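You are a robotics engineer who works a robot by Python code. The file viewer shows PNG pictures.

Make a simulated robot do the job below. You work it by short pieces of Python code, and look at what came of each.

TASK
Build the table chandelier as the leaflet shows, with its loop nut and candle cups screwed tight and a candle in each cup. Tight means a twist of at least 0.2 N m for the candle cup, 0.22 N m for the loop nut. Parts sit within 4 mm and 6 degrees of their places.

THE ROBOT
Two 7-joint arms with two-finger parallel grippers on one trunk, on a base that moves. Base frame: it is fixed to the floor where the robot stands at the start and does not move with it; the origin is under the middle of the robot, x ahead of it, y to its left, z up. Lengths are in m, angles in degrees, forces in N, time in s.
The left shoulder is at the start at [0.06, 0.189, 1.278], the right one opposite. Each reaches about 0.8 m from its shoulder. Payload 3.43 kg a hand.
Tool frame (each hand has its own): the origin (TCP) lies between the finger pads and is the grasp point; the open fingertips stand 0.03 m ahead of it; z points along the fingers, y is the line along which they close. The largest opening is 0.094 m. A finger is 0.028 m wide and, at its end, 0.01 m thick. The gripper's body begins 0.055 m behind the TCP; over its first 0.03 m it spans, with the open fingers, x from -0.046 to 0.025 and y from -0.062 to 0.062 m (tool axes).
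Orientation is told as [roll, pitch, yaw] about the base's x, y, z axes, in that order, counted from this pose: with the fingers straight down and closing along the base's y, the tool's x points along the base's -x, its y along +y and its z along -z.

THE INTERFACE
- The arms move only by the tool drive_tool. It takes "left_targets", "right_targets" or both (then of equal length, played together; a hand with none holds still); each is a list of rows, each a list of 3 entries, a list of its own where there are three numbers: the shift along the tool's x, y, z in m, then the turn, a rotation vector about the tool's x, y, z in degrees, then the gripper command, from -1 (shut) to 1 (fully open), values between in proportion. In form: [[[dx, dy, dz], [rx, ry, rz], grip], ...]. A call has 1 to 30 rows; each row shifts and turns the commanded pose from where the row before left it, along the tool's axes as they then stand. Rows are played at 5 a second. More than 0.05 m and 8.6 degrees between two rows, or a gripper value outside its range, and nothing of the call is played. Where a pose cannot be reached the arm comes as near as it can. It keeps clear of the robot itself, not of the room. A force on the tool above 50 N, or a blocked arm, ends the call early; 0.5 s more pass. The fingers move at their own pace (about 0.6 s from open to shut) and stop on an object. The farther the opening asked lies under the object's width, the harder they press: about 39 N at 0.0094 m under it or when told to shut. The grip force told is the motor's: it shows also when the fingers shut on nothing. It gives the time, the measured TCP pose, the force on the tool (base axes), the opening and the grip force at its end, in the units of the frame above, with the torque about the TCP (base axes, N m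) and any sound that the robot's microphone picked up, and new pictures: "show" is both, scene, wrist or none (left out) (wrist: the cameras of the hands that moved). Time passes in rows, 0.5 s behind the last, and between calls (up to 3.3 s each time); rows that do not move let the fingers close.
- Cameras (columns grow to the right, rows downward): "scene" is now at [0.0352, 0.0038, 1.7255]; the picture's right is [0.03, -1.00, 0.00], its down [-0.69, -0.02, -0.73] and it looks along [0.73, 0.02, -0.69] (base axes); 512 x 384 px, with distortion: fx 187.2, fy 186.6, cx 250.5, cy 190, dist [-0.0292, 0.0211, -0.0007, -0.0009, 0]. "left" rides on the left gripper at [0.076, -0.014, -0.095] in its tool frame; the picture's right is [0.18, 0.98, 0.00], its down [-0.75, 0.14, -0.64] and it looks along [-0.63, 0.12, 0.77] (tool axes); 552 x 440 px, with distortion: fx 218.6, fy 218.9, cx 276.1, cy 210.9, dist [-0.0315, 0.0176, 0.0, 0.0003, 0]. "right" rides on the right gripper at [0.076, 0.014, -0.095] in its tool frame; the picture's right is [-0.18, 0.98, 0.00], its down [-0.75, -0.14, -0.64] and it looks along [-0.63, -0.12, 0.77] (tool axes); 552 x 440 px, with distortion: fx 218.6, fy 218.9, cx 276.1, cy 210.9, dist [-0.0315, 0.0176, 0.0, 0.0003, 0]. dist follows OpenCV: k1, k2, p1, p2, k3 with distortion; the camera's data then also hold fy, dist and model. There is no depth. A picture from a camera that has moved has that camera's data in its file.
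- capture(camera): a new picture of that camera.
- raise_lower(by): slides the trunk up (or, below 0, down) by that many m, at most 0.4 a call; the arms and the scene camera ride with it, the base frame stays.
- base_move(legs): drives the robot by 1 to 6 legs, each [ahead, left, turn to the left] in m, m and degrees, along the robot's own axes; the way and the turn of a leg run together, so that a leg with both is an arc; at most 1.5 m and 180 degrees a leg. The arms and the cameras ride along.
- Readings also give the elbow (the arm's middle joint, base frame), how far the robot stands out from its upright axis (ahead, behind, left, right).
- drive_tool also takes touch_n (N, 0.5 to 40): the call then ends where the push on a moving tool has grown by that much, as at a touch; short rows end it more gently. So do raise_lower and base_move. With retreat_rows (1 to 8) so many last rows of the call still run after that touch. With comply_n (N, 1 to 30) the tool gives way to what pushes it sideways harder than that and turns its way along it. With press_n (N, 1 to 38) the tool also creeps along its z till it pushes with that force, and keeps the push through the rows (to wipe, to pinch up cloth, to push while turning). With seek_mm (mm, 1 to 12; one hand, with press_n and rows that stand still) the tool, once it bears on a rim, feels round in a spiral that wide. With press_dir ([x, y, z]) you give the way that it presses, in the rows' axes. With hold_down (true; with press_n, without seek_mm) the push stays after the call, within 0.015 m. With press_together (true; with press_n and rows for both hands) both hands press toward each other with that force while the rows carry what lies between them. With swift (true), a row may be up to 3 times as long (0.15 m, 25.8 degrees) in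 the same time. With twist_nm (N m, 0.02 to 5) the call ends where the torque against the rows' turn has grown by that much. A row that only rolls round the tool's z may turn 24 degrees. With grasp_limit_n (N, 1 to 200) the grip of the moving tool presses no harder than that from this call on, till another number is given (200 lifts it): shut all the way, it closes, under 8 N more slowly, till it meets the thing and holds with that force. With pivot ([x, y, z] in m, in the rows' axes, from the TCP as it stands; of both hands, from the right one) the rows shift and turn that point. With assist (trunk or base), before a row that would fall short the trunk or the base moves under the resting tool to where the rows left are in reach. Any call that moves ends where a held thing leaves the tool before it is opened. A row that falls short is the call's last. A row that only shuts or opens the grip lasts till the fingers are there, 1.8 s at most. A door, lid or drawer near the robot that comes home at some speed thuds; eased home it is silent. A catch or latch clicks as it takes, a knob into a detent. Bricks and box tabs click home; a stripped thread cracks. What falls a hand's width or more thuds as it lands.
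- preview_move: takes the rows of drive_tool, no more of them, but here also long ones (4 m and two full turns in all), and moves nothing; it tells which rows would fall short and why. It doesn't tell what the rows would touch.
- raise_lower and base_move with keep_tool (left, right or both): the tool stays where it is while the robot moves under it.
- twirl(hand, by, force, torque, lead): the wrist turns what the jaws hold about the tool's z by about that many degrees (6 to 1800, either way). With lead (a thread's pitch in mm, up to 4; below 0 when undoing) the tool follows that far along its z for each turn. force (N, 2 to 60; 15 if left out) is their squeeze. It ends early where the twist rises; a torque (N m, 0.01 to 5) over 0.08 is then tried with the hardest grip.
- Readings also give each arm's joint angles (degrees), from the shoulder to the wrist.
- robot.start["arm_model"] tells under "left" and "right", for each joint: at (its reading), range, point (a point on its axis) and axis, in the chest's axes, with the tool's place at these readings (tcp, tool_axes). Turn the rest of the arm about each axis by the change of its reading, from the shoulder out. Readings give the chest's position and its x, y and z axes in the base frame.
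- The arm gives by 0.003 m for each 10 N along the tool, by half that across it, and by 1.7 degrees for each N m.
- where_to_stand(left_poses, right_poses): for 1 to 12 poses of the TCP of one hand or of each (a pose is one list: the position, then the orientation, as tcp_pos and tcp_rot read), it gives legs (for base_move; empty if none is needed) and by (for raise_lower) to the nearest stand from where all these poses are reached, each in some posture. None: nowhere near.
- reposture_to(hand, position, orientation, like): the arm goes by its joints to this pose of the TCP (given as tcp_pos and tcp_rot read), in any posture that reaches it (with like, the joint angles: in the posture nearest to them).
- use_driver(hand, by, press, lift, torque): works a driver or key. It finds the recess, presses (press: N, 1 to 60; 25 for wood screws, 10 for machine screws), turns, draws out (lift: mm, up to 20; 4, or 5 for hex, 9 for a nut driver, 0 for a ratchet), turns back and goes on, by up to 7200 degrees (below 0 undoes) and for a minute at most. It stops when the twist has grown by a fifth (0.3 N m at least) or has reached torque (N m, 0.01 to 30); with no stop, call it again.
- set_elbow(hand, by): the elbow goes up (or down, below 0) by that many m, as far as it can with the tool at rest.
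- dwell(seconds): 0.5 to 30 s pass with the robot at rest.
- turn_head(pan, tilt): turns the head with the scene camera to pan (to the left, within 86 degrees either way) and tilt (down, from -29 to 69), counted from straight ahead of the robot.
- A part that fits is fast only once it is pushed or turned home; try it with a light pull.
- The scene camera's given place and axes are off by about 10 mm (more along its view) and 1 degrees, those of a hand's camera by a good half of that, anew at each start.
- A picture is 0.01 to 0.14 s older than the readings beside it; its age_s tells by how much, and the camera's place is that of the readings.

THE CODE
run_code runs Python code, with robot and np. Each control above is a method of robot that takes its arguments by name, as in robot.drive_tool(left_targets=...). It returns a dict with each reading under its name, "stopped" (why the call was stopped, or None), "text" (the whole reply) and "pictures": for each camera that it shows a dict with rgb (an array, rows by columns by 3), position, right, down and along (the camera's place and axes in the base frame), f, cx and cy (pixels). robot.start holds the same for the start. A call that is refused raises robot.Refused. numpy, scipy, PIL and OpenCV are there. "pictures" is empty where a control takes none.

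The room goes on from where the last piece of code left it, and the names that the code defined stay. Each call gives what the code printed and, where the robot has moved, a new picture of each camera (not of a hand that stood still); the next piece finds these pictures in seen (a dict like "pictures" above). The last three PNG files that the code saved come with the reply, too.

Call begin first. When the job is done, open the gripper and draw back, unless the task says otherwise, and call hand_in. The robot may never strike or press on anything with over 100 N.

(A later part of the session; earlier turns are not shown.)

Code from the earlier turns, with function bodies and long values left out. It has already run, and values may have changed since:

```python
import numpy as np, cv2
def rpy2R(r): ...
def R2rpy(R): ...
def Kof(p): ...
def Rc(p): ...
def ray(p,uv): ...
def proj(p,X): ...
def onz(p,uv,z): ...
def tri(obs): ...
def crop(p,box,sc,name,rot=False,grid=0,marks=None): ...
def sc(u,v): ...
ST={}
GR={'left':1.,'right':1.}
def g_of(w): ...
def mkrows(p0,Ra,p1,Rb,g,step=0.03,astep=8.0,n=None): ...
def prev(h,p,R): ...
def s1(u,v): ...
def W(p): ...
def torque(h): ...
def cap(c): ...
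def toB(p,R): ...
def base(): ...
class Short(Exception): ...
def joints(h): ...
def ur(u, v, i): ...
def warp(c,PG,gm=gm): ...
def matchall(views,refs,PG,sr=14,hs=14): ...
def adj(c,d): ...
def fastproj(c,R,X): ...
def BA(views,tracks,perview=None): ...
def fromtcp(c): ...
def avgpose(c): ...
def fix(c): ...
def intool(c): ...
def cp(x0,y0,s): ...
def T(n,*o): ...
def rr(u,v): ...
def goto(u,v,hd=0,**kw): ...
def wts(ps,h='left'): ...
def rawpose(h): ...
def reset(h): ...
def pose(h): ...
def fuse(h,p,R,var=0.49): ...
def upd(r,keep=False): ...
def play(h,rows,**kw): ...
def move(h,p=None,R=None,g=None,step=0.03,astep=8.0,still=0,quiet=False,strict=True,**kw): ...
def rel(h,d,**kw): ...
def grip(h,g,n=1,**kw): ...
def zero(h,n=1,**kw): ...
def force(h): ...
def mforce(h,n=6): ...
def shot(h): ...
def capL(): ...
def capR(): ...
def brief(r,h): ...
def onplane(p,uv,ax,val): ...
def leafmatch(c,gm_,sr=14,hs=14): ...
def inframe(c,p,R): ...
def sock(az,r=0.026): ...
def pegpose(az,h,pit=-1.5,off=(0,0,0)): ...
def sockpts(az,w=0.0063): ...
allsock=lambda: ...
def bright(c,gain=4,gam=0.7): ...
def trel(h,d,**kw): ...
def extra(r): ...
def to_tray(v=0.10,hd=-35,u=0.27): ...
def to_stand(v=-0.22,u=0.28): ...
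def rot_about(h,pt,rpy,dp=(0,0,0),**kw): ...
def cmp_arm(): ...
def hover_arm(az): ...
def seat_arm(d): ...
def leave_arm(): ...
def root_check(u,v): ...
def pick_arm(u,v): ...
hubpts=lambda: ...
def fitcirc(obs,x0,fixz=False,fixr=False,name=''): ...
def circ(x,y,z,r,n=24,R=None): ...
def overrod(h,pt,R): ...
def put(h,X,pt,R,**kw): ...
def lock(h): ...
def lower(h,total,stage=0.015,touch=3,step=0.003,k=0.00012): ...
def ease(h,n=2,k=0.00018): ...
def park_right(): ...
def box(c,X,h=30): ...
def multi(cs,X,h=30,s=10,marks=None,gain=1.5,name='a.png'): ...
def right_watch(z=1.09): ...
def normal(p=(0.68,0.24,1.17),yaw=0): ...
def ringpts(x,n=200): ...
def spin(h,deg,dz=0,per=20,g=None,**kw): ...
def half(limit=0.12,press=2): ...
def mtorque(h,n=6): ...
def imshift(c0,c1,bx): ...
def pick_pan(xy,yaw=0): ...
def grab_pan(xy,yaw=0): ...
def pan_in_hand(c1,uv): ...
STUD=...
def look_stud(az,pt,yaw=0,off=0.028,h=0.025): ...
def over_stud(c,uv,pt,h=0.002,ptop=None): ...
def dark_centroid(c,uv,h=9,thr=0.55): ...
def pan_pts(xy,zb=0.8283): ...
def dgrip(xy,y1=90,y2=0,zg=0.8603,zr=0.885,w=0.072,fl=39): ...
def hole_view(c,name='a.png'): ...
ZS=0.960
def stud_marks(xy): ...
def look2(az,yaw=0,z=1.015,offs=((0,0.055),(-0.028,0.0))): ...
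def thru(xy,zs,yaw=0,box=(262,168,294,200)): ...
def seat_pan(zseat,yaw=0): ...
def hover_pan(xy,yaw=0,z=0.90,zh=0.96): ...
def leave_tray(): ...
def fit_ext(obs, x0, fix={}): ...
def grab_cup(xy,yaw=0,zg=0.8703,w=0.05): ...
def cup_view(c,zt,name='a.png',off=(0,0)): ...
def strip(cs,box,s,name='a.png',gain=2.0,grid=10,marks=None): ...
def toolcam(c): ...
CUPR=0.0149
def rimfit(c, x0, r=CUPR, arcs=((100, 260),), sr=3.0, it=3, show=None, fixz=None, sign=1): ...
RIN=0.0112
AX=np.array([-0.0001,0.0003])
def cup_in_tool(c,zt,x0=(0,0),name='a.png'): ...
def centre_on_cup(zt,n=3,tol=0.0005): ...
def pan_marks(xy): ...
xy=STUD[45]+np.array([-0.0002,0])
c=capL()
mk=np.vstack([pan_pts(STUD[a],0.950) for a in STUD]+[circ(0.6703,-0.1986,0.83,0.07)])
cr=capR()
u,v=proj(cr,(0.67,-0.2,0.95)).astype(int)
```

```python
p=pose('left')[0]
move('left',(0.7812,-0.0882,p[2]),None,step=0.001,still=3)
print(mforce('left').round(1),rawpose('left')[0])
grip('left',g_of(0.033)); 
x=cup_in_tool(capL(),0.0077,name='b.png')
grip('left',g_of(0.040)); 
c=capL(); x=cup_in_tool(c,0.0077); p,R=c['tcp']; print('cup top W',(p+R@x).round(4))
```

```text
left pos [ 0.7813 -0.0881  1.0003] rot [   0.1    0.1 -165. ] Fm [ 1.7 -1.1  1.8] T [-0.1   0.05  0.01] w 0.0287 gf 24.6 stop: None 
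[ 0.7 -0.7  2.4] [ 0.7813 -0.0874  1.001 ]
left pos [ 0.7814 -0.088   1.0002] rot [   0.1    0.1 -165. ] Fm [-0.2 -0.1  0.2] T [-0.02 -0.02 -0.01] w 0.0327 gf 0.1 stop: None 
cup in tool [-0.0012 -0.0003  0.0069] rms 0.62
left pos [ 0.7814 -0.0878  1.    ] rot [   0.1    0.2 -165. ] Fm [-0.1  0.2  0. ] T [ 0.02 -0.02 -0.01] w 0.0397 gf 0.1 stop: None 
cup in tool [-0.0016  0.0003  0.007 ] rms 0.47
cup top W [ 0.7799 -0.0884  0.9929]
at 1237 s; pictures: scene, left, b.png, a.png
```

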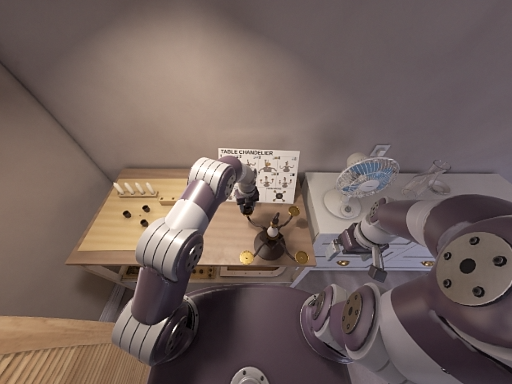

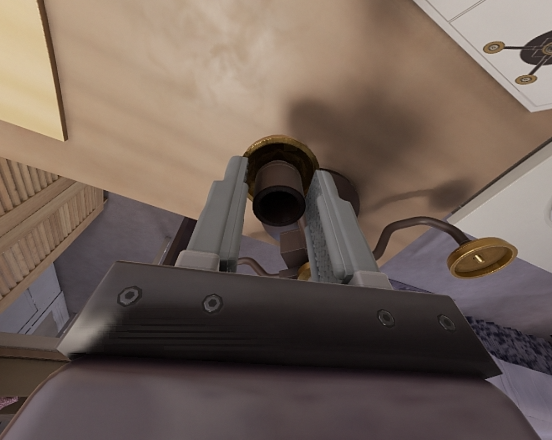

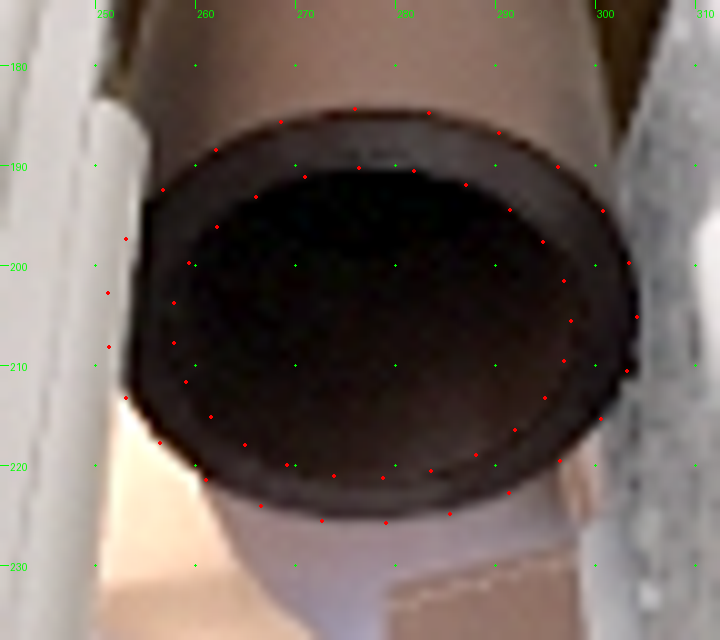

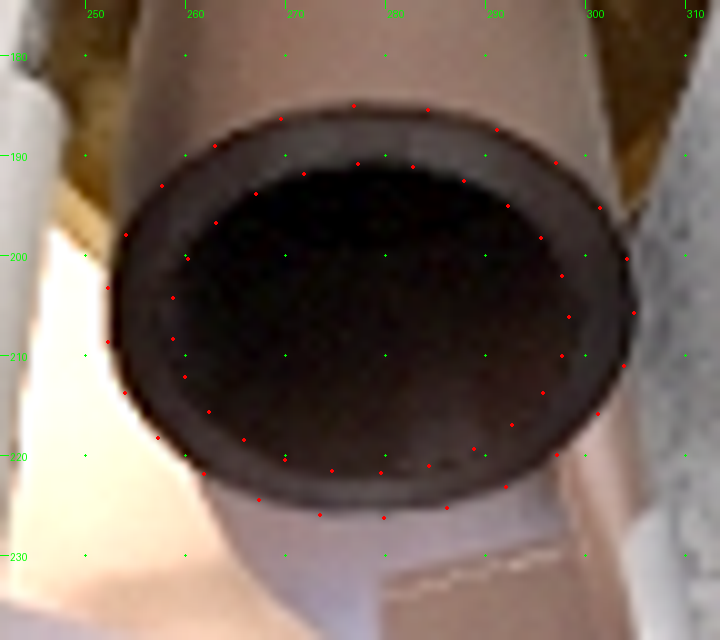

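```python
def yaw_now(): return R2rpy(pose('left')[1])[2]
def j7(): return ST['left_joint angles'][6]
def roll(deg,dz=0,per=20,still=0,**kw):
    # + = clockwise seen from above (tool z down)
    n=int(np.ceil(abs(deg)/per)); rows=[[[0,0,dz/n],[0,0,deg/n],GR['left']]]*n+[[[0,0,0],[0,0,0],GR['left']]]*still
    return play('left',rows,**kw)
def upright():
    return rpy2R((0,0,yaw_now()))
def cupW(zt=0.007,name=None):
    c=capL(); t=toolcam(c); x,e=rimfit(t,(0,0,zt),sr=4.0,it=4); p,R=c['tcp']
    if name:
        pts=np.vstack([circ(*x,CUPR,n=24),circ(*x,RIN,n=24)]); u,v=proj(t,x).astype(int)
        crop(bright(c,2.0,0.8),(u-50,v-75,u+50,v+32),8,name,grid=10,marks=proj(t,pts))
    return p+R@(x-np.r_[AX,0]),x,e
def stroke(ax,ztop,jmax=155,jmin=-155,pitch=0.001,lim=0.12,fg=8,maxdeg=400):
    if GR['left']<g_of(0.04): play('left',[[[0,0,0],[0,0,0],g_of(0.034)]]); play('left',[[[0,0,0],[0,0,0],g_of(0.042)]])
    roll(-(jmax-j7()),per=23)
    move('left',(ax[0],ax[1],ztop+0.007),upright(),step=0.002,still=2,quiet=True)
    X,x,e=cupW(); print('cup top',X.round(4),'tool',x.round(4),round(e,2),end=' | ')
    assert np.abs(x[:2]).max()<0.003
    play('left',[[[0,0,0],[0,0,0],-1.]],grasp_limit_n=fg); f=mforce('left',3); print('F',f.round(1),end=' | ')
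    d=min(j7()-jmin,maxdeg); j0=j7()
    r=roll(d,dz=pitch*d/360,per=14,still=2,twist_nm=lim)
    print('turned',round(j0-j7()),'F',force('left').round(1),'Tz',torque('left')[2].round(2),'w',r['left_grip_width'],r['stopped'],extra(r) or '')
    return X,r
X,r=stroke((0.7805,-0.088),0.993)
X,r=stroke((0.7805,-0.088),X[2]-0.0008)
```

```text
cup top [ 0.7801 -0.0873  0.9927] tool [-0.0016  0.0002  0.0072] 0.3 | F [-0.6 -0.7  0.1] | turned 311 F [ 3.2  2.  -1. ] Tz 0.04 w 0.0294 None 
cup top [ 0.7804 -0.0886  0.9918] tool [0.0014 0.0011 0.0074] 0.34 | F [-1.5 -0.9 -0. ] | turned 310 F [-1.3 -1.6  0. ] Tz -0.03 w 0.0289 None
at 1261 s; pictures: scene, left
```

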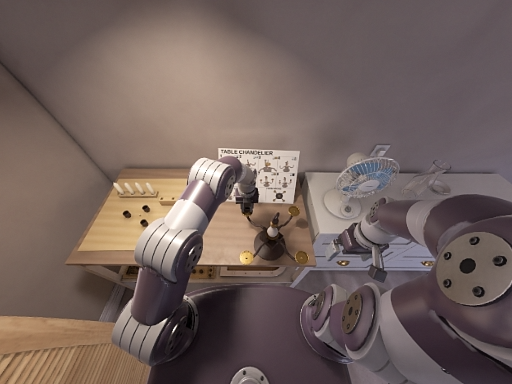

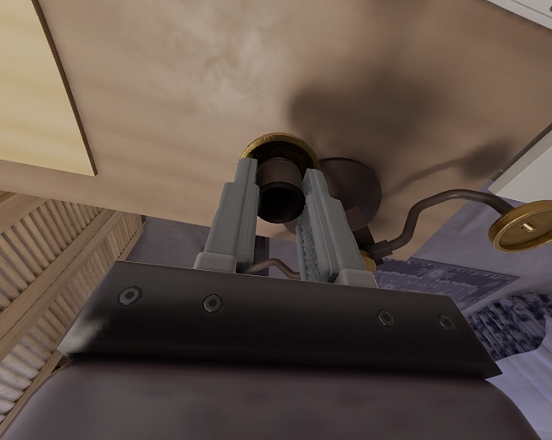

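```python
def stroke(ax,ztop,jmax=155,jmin=-155,pitch=0.001,lim=0.12,fg=8,maxdeg=400):
    if GR['left']<g_of(0.04): play('left',[[[0,0,0],[0,0,0],g_of(0.034)]]); play('left',[[[0,0,0],[0,0,0],g_of(0.042)]])
    if jmax-j7()>3: roll(-(jmax-j7()),per=23)
    move('left',(ax[0],ax[1],ztop+0.007),upright(),step=0.002,still=2,quiet=True)
    X,x,e=cupW(); assert np.abs(x[:2]).max()<0.004
    d=x[:2]-AX
    if np.linalg.norm(d)>0.0007:
        play('left',[[[float(d[0]*0.8),float(d[1]*0.8),0],[0,0,0],GR['left']]]+[[[0,0,0],[0,0,0],GR['left']]]*2); X,x,e=cupW()
    print('cup top',X.round(4),'tool',x.round(4),round(e,2),end=' | ')
    play('left',[[[0,0,0],[0,0,0],-1.]],grasp_limit_n=fg); f=mforce('left',3); print('F',f.round(1),end=' | ')
    d=min(j7()-jmin,maxdeg); j0=j7()
    r=roll(d,dz=pitch*d/360,per=14,still=2,twist_nm=lim)
    print('turned',round(j0-j7()),'F',force('left').round(1),'Tz',torque('left')[2].round(2),'w',r['left_grip_width'],r['stopped'],extra(r) or '')
    return X,r
ax=np.array([0.7805,-0.088]); zt_=0.991
for i in range(6):
    X,r=stroke(ax,zt_); zt_=0.5*(zt_+X[2])-0.00086
    if r['stopped']: break
print(mtorque('left'),j7())
```

```text
cup top [ 0.7796 -0.0876  0.9903] tool [0.0004 0.0011 0.008 ] 0.36 | F [-1.6 -0.7  0.3] | turned 310 F [-4.7 -2.7  0.2] Tz 0.04 w 0.0288 None 
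cup top [ 0.7809 -0.0874  0.9899] tool [ 0.0002 -0.0002  0.0073] 0.34 | F [-0.5 -1.1  0. ] | turned 311 F [ 0.7  1.  -0.3] Tz -0.05 w 0.0297 None 
cup top [ 0.7807 -0.0884  0.989 ] tool [0.0003 0.0007 0.0071] 0.33 | F [-1.4 -1.5 -0.1] | turned 70 F [ 0.2 -0.1  0. ] Tz -0.04 w 0.0295 stopped in row 7 (left hand): the torque grew by the amount asked; the commanded pose is now the measured one 
[-0.0031  0.0305 -0.0583] 83.4
at 1300 s; pictures: scene, left
```

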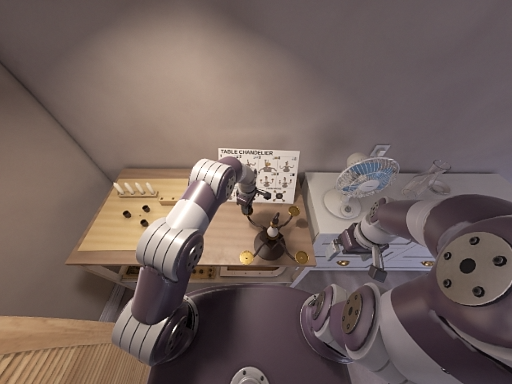

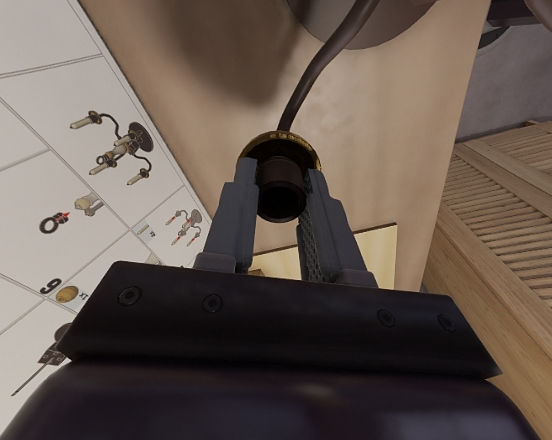

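```python
def tz(n=8): return mtorque('left',n)[2]
def tighten(target=0.30,maxdeg=60,fg=30,verbose=True):
    play('left',[[[0,0,0],[0,0,0],-1.]]*2,grasp_limit_n=fg)
    t=tz(); print('start',round(t,3),'F',force('left').round(1),'w',ST['left_grip_width'],ST['left_finger_force']); tot=0; log=[]
    while tot<maxdeg:
        st=1.5 if t<0.10 else (0.7 if t<0.2 else 0.4)
        roll(st); tot+=st; t=tz(6); log.append((round(tot,1),round(float(t),2)))
        if t>=target: break
    print(log); t=tz(12); print('held',round(t,3),'F',mforce('left').round(1),'j7',j7(),extra(ST) if 0 else '')
    return t
t=tighten(maxdeg=24)
```

```text
start -0.026 F [0.6 1.5 0.9] w 0.0291 29.6
[(1.5, 0.09), (3.0, 0.03), (4.5, 0.08), (6.0, 0.08), (7.5, 0.06), (9.0, 0.06), (10.5, 0.07), (12.0, 0.05), (13.5, 0.08), (15.0, 0.07), (16.5, 0.1), (17.2, 0.09), (18.7, 0.1), (19.4, 0.09), (20.9, 0.09), (22.4, 0.08), (23.9, 0.11), (24.6, 0.03)]
held 0.044 F [ 2.6  2.  -0.1] j7 59.8
at 1348 s; pictures: scene, left
```

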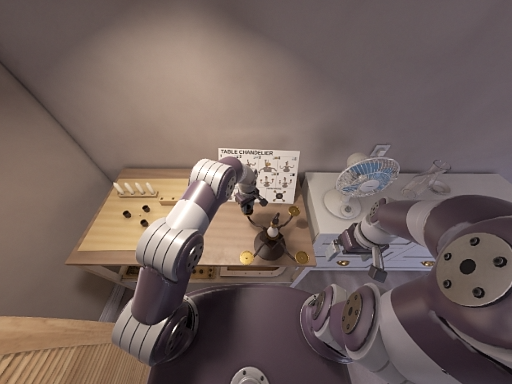

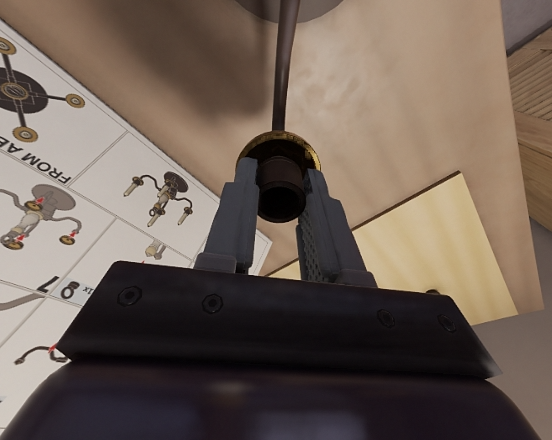

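```python
play('left',[[[0,0,0],[0,0,0],g_of(0.036)]])
X,x,e=cupW(); print(X.round(4),x.round(4))
play('left',[[[0,0,0],[0,0,0],-1.]],grasp_limit_n=8); print(mforce('left',3).round(1))
for i in range(7):
    j0=j7(); r=roll(30,dz=0.00008,per=6,still=2,twist_nm=0.16)
    print(round(j0-j7()),'Tz',round(tz(4),3),'F',force('left').round(1),r['stopped'],extra(r) or '')
    if r['stopped']: break
```

```text
[ 0.7825 -0.0878  0.9883] [-0.0002  0.0004  0.0072]
[ 0.9  1.3 -0.1]
5 Tz -0.032 F [-1.  -0.6  0.3] stopped in row 3 (left hand): the torque grew by the amount asked; the commanded pose is now the measured one
at 1353 s; pictures: scene, left
```

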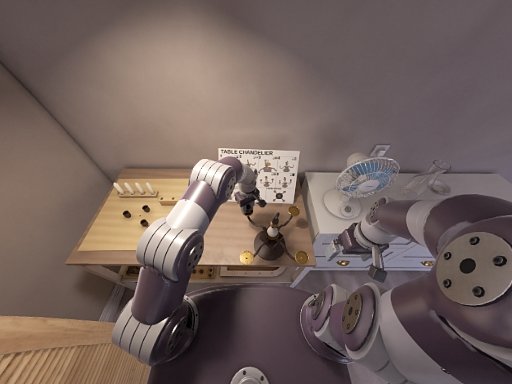

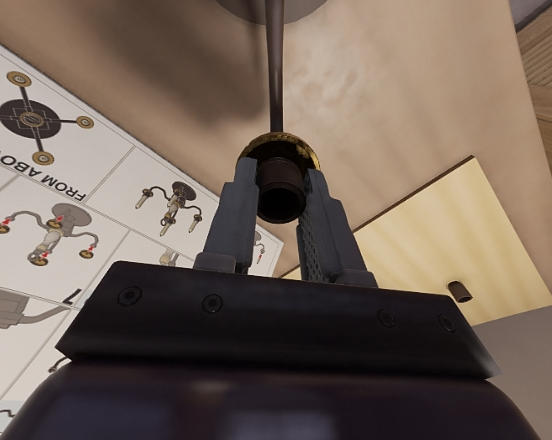

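```python
def steps(n,st):
    o=[]
    for i in range(n):
        roll(st); a=torque('left')[2]; b=tz(4); o.append((round(float(a),2),round(float(b),2)))
    return o
c_a=capL()
print('8N',steps(4,1.5),j7())
play('left',[[[0,0,0],[0,0,0],-1.]]*2,grasp_limit_n=200); print(ST['left_finger_force'],ST['left_grip_width'])
print('39N',steps(4,1.5),j7())
c_b=capL()
strip([c_a,c_b],(230,125,330,230),8,gain=2.5)
```

```text
8N [(0.06, 0.06), (0.11, 0.03), (0.12, 0.07), (0.1, 0.07)] 48.4
37.0 0.0292
39N [(0.16, 0.1), (0.14, 0.1), (0.18, 0.11), (0.21, 0.09)] 42.6
at 1367 s; pictures: scene, left, a.png
```

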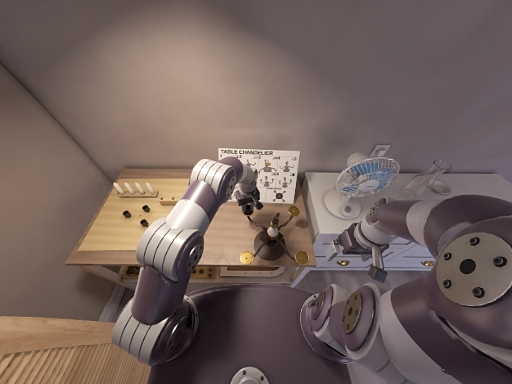

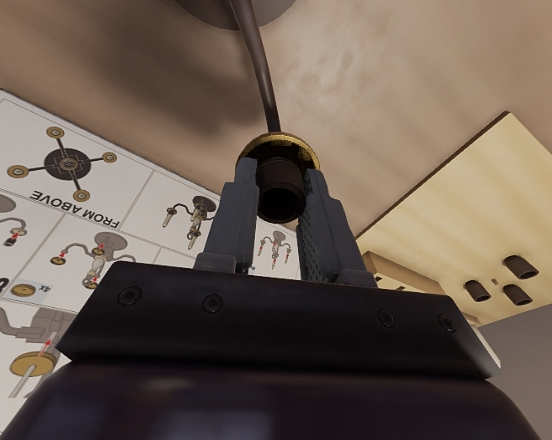

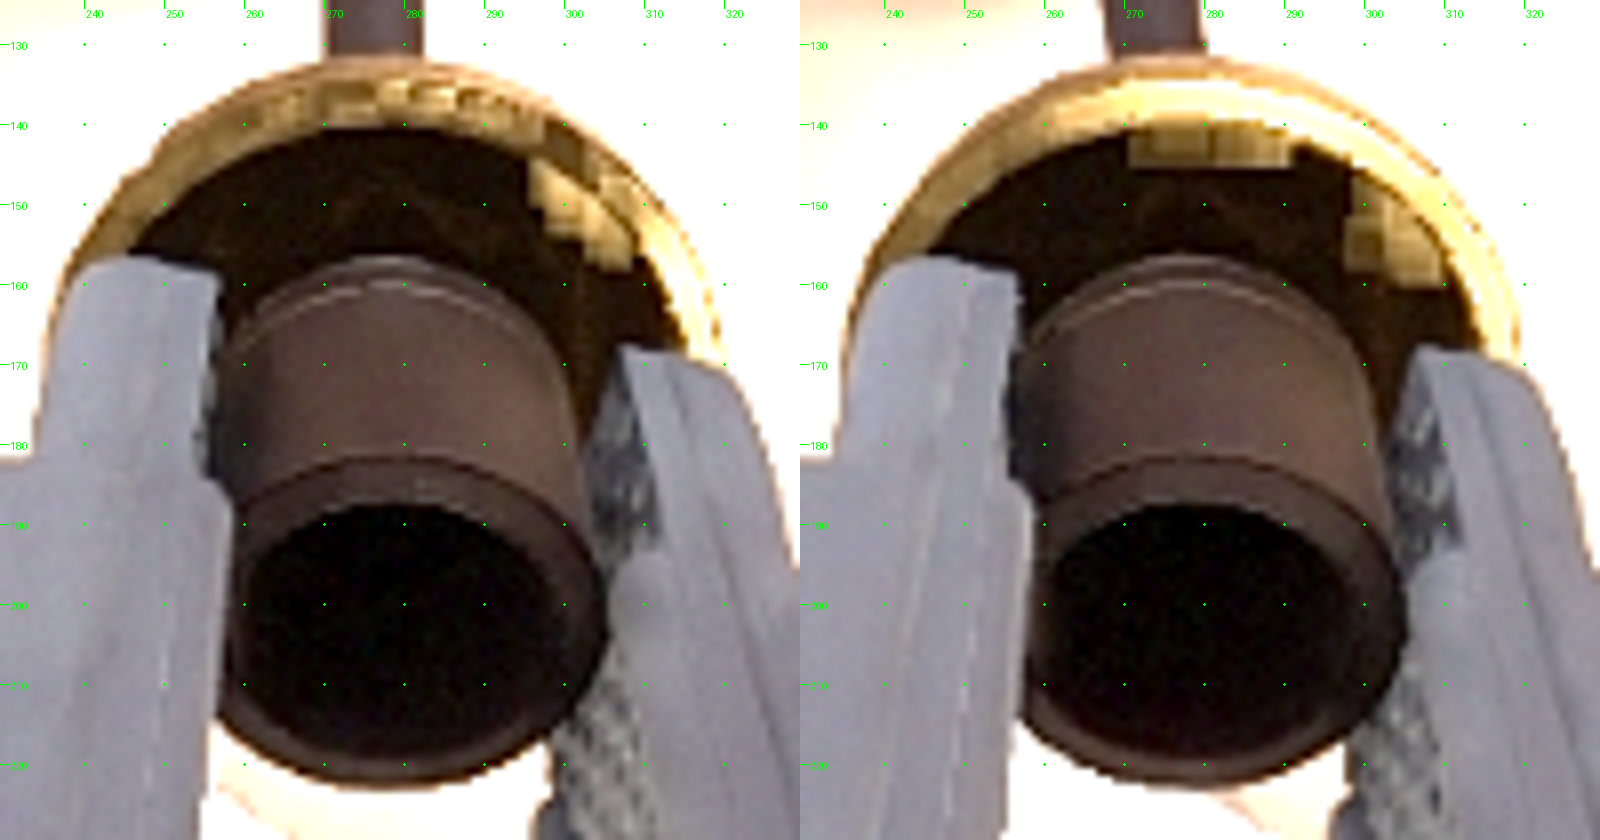

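```python
def creep(rate,n,lim):
    t0=tz(4); j0=j7()
    r=play('left',[[[0,0,0],[0,0,rate],-1.]]*n,twist_nm=lim)
    print('rate',rate,'t0',round(t0,2),'turned',round(j0-j7(),1),'T end',torque('left').round(2),'F',force('left').round(1),r['stopped'],extra(r) or '')
    return r
r=creep(0.4,12,0.35)
if not r['stopped'] and torque('left')[2]<0.27: r=creep(0.7,12,0.35)
```

```text
rate 0.4 t0 0.05 turned 4.5 T end [-0.02 -0.02  0.22] F [ 0.3 -1.8  0.7] None 
rate 0.7 t0 0.1 turned 8.3 T end [-0.09 -0.    0.24] F [ 1.  -0.6  0.2] None
at 1376 s; pictures: scene, left
```

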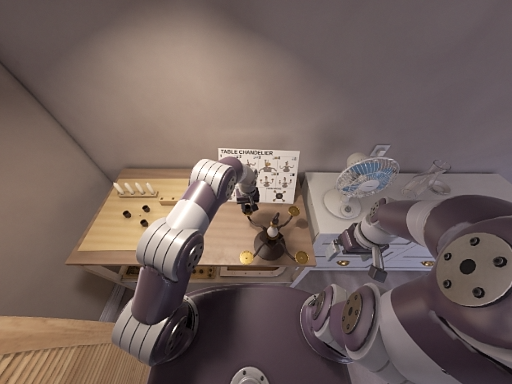

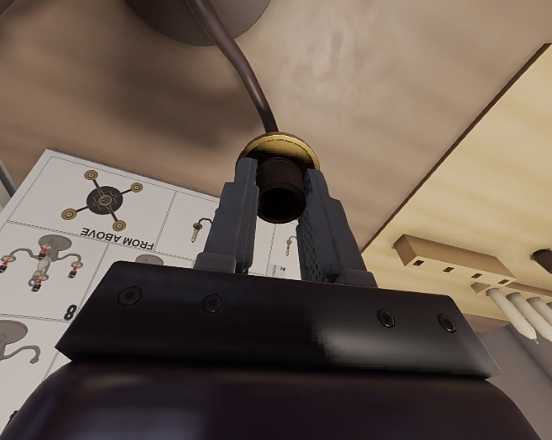

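```python
zero('left',6)
r=creep(1.3,12,0.31)
print(tz(4))
```

```text
rate 1.3 t0 0.06 turned 15.1 T end [-0.04 -0.03  0.26] F [ 1.9 -1.8  0. ] None 
0.1425
at 1383 s; pictures: scene, left
```

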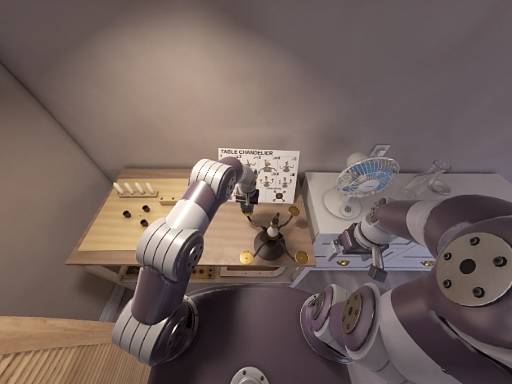

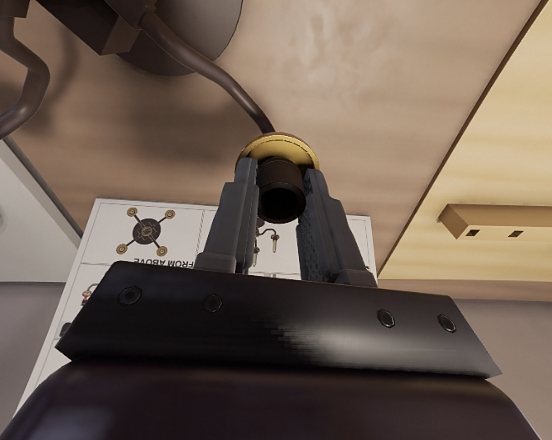

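```python
for i in range(3):
    zero('left',8)
    r=creep(1.3,10,0.31)
    if r['stopped'] or torque('left')[2]>0.32: break
```

```text
rate 1.3 t0 0.06 turned 12.6 T end [-0.02 -0.01  0.35] F [ 1.3 -2.9 -0.8] None
at 1390 s; pictures: scene, left
```

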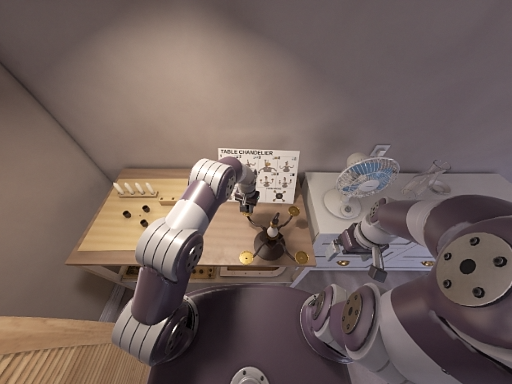

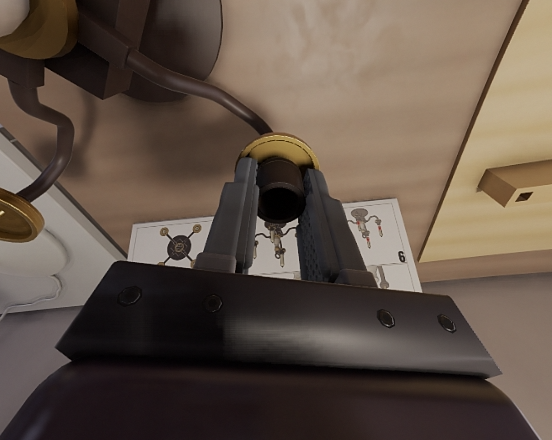

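```python
zero('left',4)
grip('left',g_of(0.034)); grip('left',g_of(0.046))
X,x,e=cupW(name='b.png'); print(X.round(4),x.round(4),e)
CUP={45:X}
move('left',(0.781,-0.088,1.04),upright(),step=0.01,quiet=True)
move('left',(0.75,-0.03,1.04),(0,0,0),quiet=True,still=2)
c=capL(); mk=np.vstack([pan_pts(STUD[45],0.950),circ(*STUD[45],0.988,CUPR)])
u,v=proj(c,np.r_[STUD[45],0.97]).astype(int); crop(bright(c,1.5,0.8),(u-55,v-50,u+55,v+50),8,'a.png',grid=10,marks=proj(c,mk))
```

```text
left pos [ 0.7826 -0.089   0.9961] rot [  0.2  -0.2 -21.2] Fm [ 0.1 -0.5 -0.3] T [0.02 0.   0.  ] w 0.0342 gf 0.1 stop: None 
left pos [ 0.7825 -0.0887  0.9961] rot [  0.1  -0.1 -21.3] Fm [-0.2  0.5 -0.3] T [ 0.02  0.02 -0.01] w 0.046 gf 0.0 stop: None 
[ 0.7818 -0.0895  0.9885] [-0.     -0.001   0.0076] 0.42153933618513945
at 1395 s; pictures: scene, left, b.png, a.png
```

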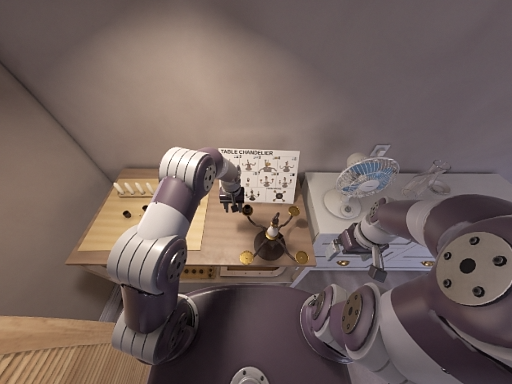

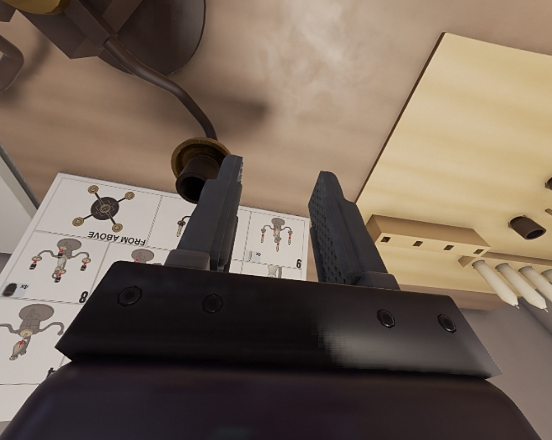

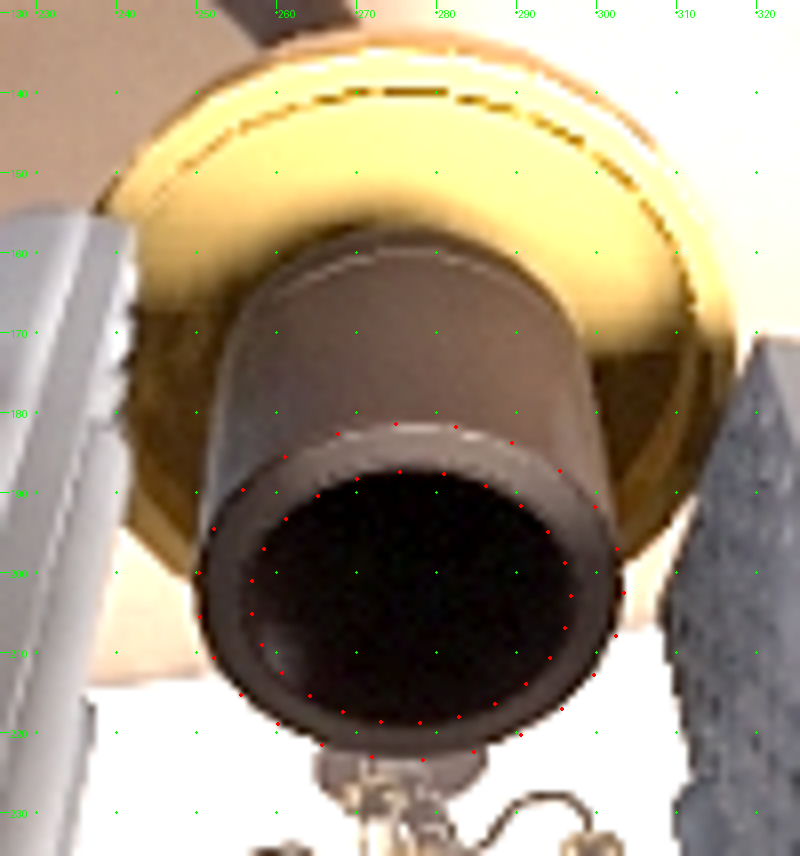

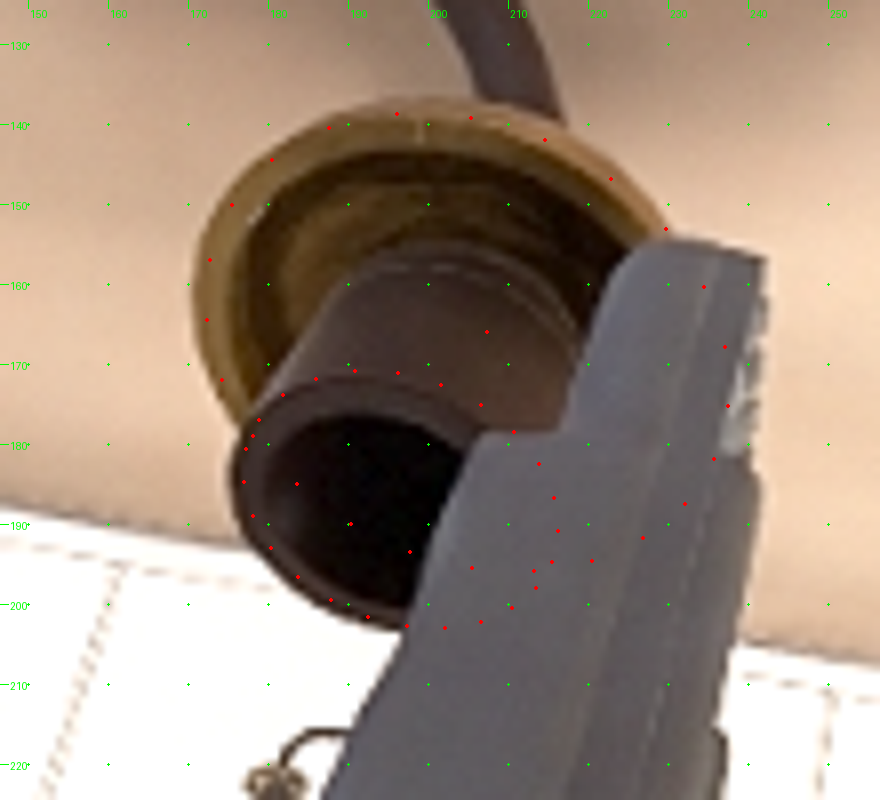

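```python
move('left',(0.70,0.10,1.12),(0,0,0),quiet=True)
move('left',(0.66,0.17,1.17),(0,0,0),quiet=True)
to_tray(0.11)
print(pose('left')[0])
def hover_cup(xy,yaw=0):
    move('left',(xy[0],xy[1],0.97),(0,0,yaw),g=g_of(0.05),quiet=True)
    move('left',(xy[0],xy[1],0.900),(0,0,yaw),still=2,quiet=True)
    c=capL(); t=toolcam(c); p,R=c['tcp']; x0=R.T@(np.r_[xy,0.8633]-p)
    x,e=rimfit(t,x0,sr=5.0,it=4,fixz=x0[2]); X=p+R@x
    pts=np.vstack([circ(*x,CUPR,n=24),circ(*x,RIN,n=24)]); u,v=proj(t,x).astype(int)
    crop(bright(c,2.0,0.8),(u-45,v-50,u+45,v+32),9,'a.png',grid=10,marks=proj(t,pts)); print(X.round(4),round(e,2)); joints('left'); return X
move('left',(0.76,0.35,1.08),(0,0,0),quiet=True)
Xc=hover_cup((0.769,0.438))
```

```text
base (array([0.267, 0.119]), -0.3) None {} F [-0.  -0.5 -0.2] [-1.   0.8  0.5]
base (array([0.268, 0.108]), -35.5) None {} F [-0.6  0.9 -0.8] [-0.4  0.5 -0.1]
[0.7373 0.0981 1.1696]
[0.7686 0.4377 0.8633] 0.34
[67.6, 46.3, 37.7, 76.0, 0.7, 19.5, -32.4] elbow [0.663 0.373 1.346] chest z 1.2573
at 1408 s; pictures: scene, right, left, a.png
```

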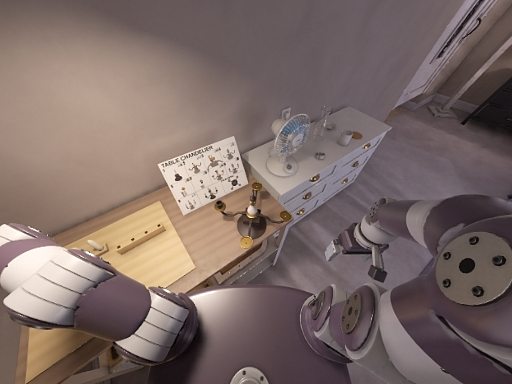

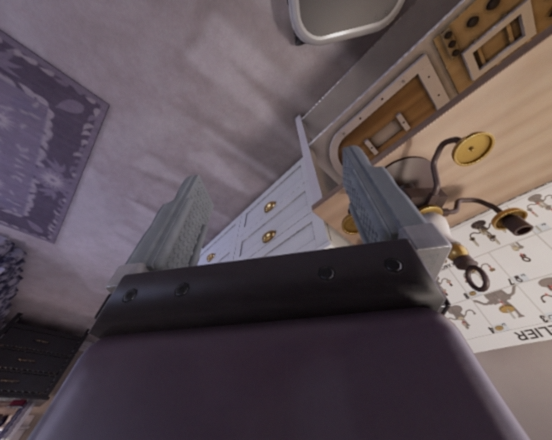

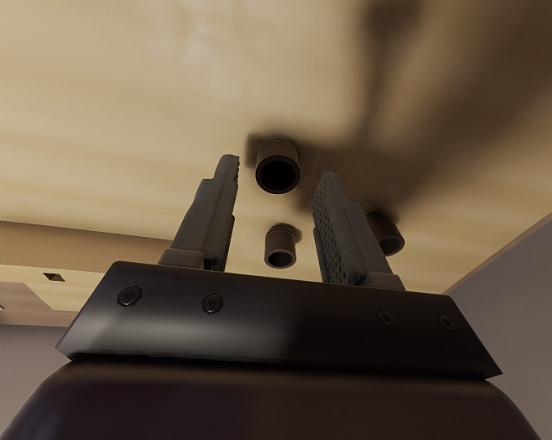

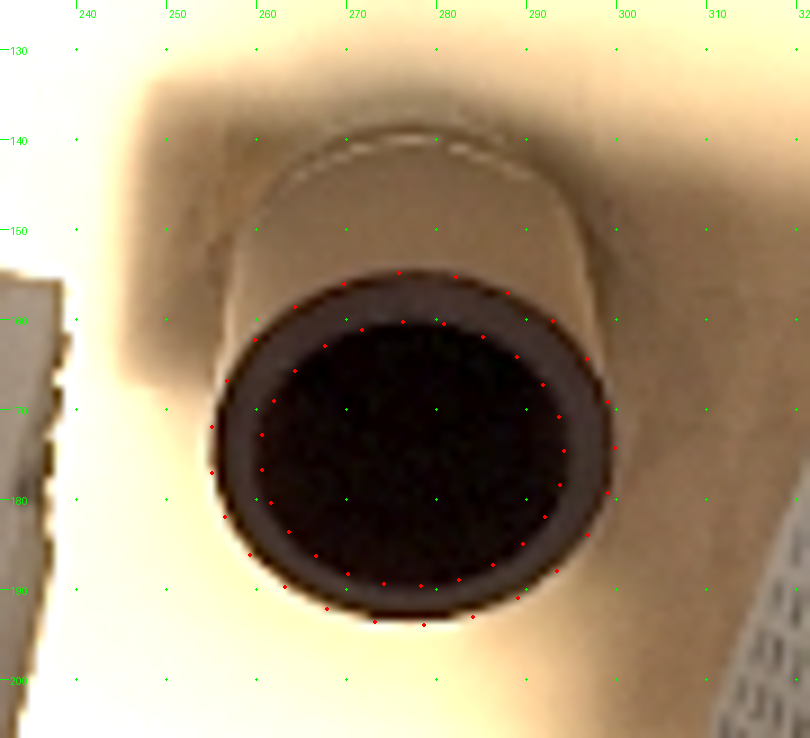

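```python
def take_cup(X,yaw=0):
    r=move('left',(X[0],X[1],0.8703),(0,0,yaw),step=0.004,still=2,touch_n=4); assert not r['stopped']
    grip('left',g_of(0.042))
    centre_on_cup(0.007)
    grip('left',-1,grasp_limit_n=8); zero('left',2); grip('left',-1,n=2,grasp_limit_n=25)
    rel('left',(0,0,0.04),step=0.006,still=2)
    return cup_in_tool(capL(),0.007)
xin=take_cup(Xc)
```

```text
left pos [0.7687 0.4376 0.8701] rot [0.1 0.  0.1] Fm [-0.   0.3  0.1] T [-0.04  0.02 -0.01] w 0.0501 gf 0.1 stop: None 
left pos [0.7687 0.4376 0.8701] rot [0.1 0.  0.1] Fm [-0.4 -0.2  0.1] T [-0.02 -0.    0.02] w 0.0419 gf 0.1 stop: None 
cup in tool [-0.0016  0.0019  0.0065] rms 0.39
cup in tool [-0.0002  0.0004  0.0062] rms 0.41
left pos [0.7699 0.4381 0.8698] rot [ 0.1  0.1 -0.1] Fm [-0.3  0.   0.1] T [-0.    0.02  0.  ] w 0.0295 gf 8.4 stop: None 
left pos [0.7699 0.4381 0.8698] rot [ 0.1  0.1 -0.1] Fm [ 0.1 -0.2  0.2] T [ 0.   -0.03  0.02] w 0.0292 gf 22.1 stop: None 
left pos [0.7699 0.4382 0.9096] rot [ 0.   0.1 -0.1] Fm [ 0.3 -0.4 -1. ] T [-0.02 -0.    0.03] w 0.0292 gf 22.1 stop: None 
cup in tool [-0.0009 -0.0001  0.0064] rms 0.57
at 1416 s; pictures: scene, left, a.png
```

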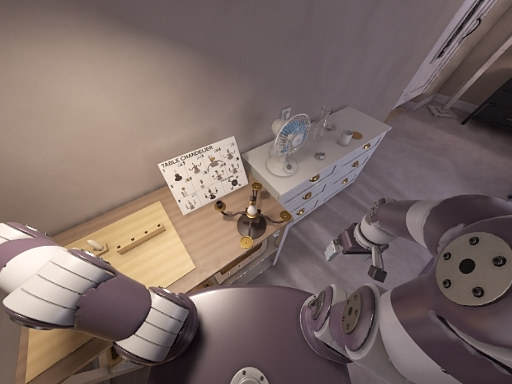

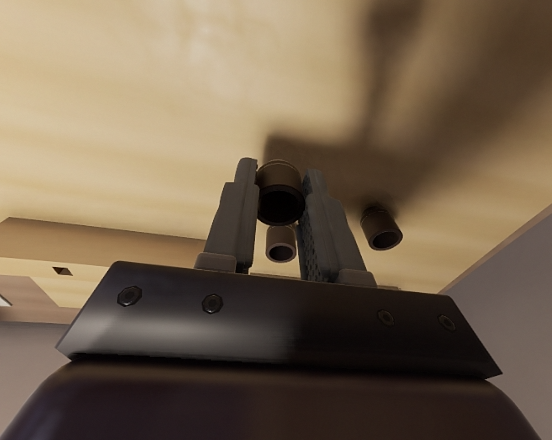

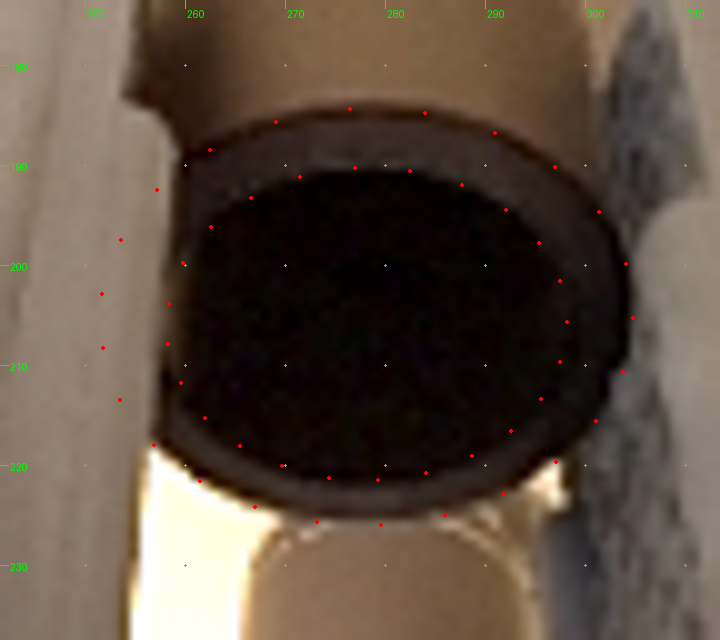

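```python
def leave_tray2():
    p,R=pose('left'); move('left',(p[0],p[1],0.99),R,quiet=True)
    move('left',(0.76,0.35,1.12),(0,0,0),quiet=True)
    move('left',(0.74,0.18,1.17),(0,0,-20),quiet=True)
leave_tray2()
to_stand(-0.25)
move('left',(0.78,0.0,1.11),(0,0,0),quiet=True)
move('left',(0.79,-0.26,1.09),(0,0,0),still=1); f1=capL()
cs=look2(-45,z=1.018,offs=((0,0.045),(-0.03,0.0)))
ms=multi(cs,np.r_[STUD[-45],0.957],h=16,s=20,marks=pan_marks(STUD[-45]),gain=1.0); joints('left')
print([proj(c,np.r_[STUD[-45],ZS]) for c in cs])
sc_=cap('scene'); fr=capR()
sweep=np.vstack([circ(*STUD[-45],1.10,0.11,n=36)])
crop(sc_,(230,120,400,260),6,'b.png',grid=10,marks=proj(sc_,sweep))
```

```text
base (array([0.27 , 0.095]), 0.4) None {} F [0.1 0.4 0.3] [ 0.2  0.  -0.6]
base (array([ 0.28 , -0.257]), 0.5) None {} F [ 1.4  0.1 -1.2] [ 0.3 -0.3 -0.3]
left pos [ 0.786  -0.2576  1.0906] rot [ 0.  -0.3 -0.4] F [ 1.6 -0.  -0.1] T [-0.01  0.01 -0.01] w 0.0292 gf 21.8 stop: None 
[-27.5, 56.5, 16.5, 53.9, -0.1, 53.1, 27.3] elbow [ 0.6   -0.198  1.357] chest z 1.2576
[array([216.8597, 150.0828]), array([285.9131, 120.0428])]
at 1433 s; pictures: scene, right, left, a.png, b.png
```

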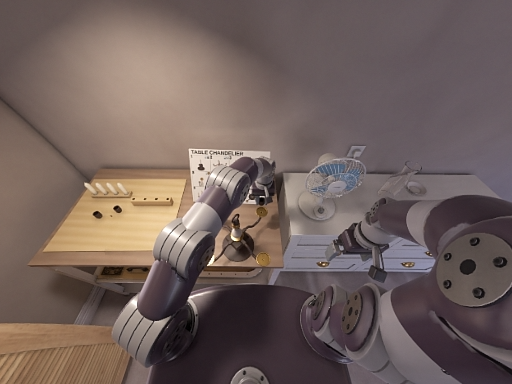

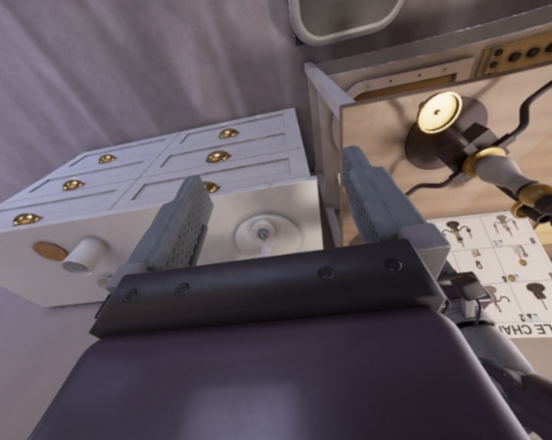

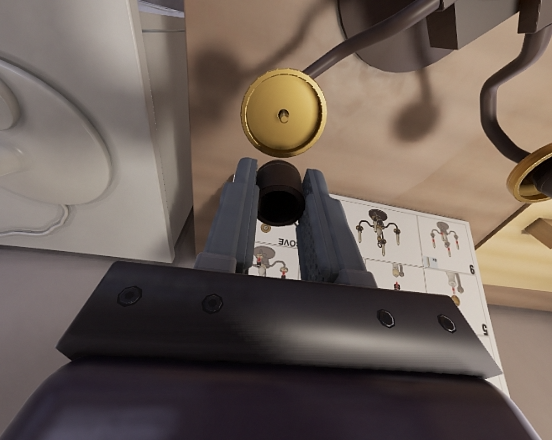

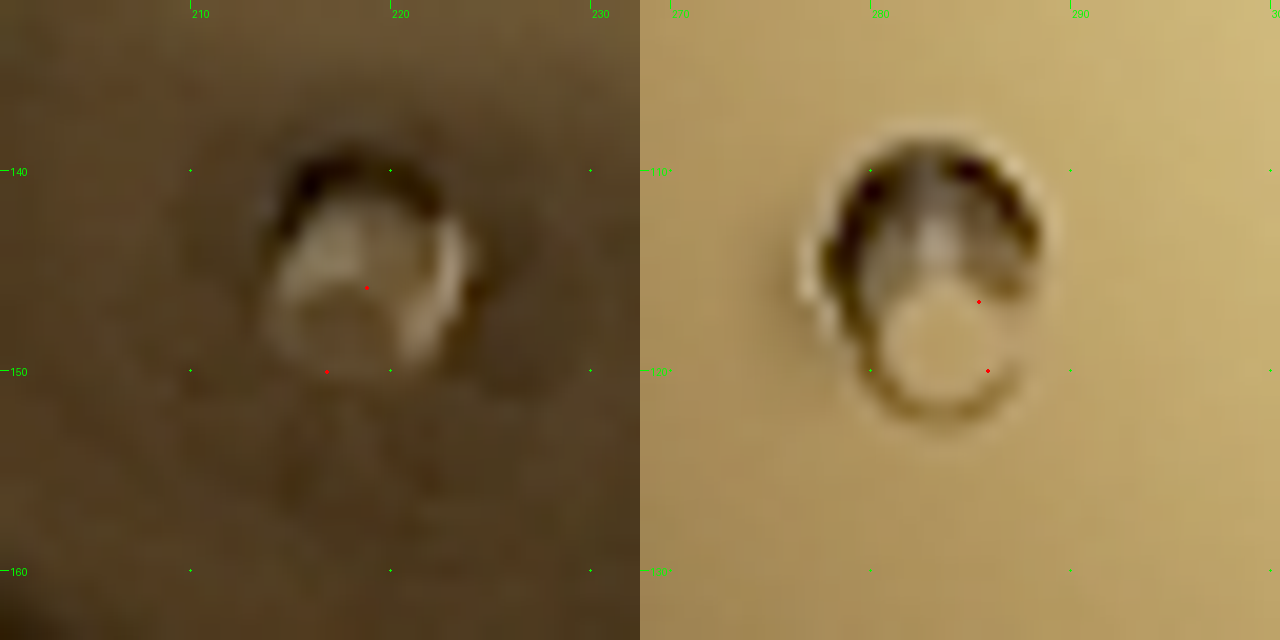

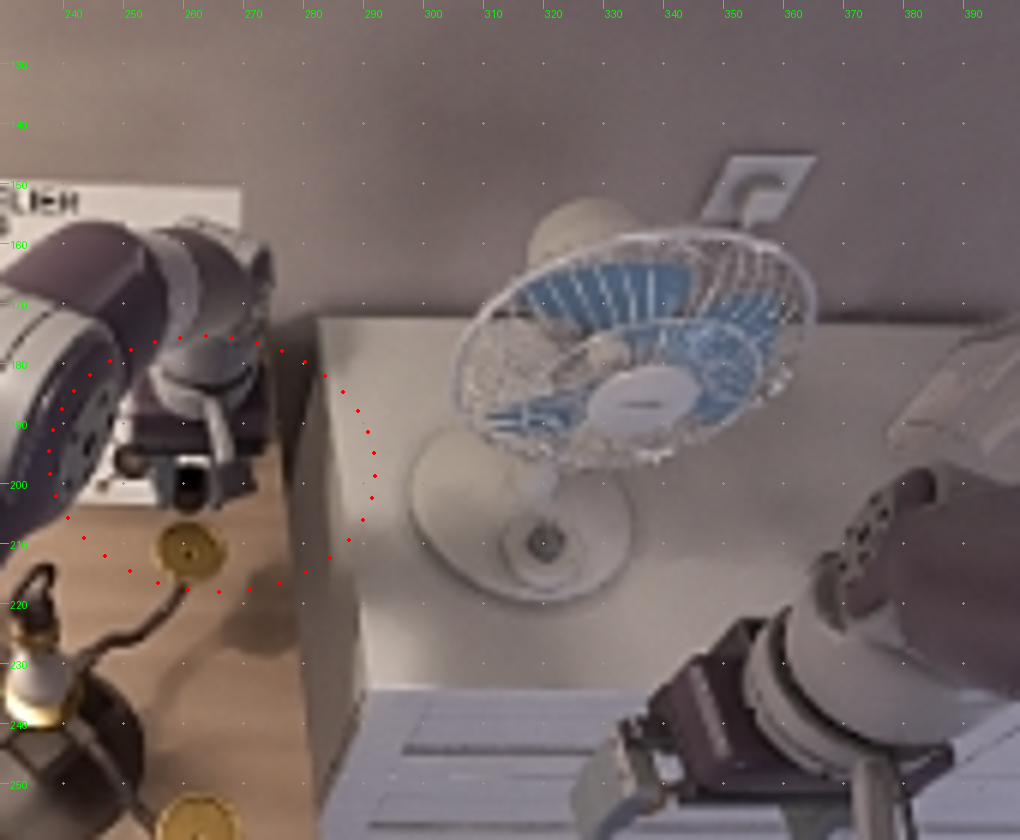

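```python
a_=onz(cs[0],(217.9,148.0),ZS); b_=onz(cs[1],(283.6,118.5),ZS); print(a_,b_)
STUD[-45]=((a_+b_)/2)[:2]
cs=look2(-45,z=1.014,offs=((-0.026,0.004),(-0.024,-0.012)))
ms=multi(cs,np.r_[STUD[-45],0.957],h=16,s=20,marks=pan_marks(STUD[-45]),gain=1.0)
print([proj(c,np.r_[STUD[-45],ZS]) for c in cs])
```

```text
[ 0.7797 -0.3076  0.96  ] [ 0.7808 -0.3099  0.96  ]
[array([278.8828, 126.8776]), array([302.2523, 135.5011])]
at 1434 s; pictures: scene, left, a.png
```

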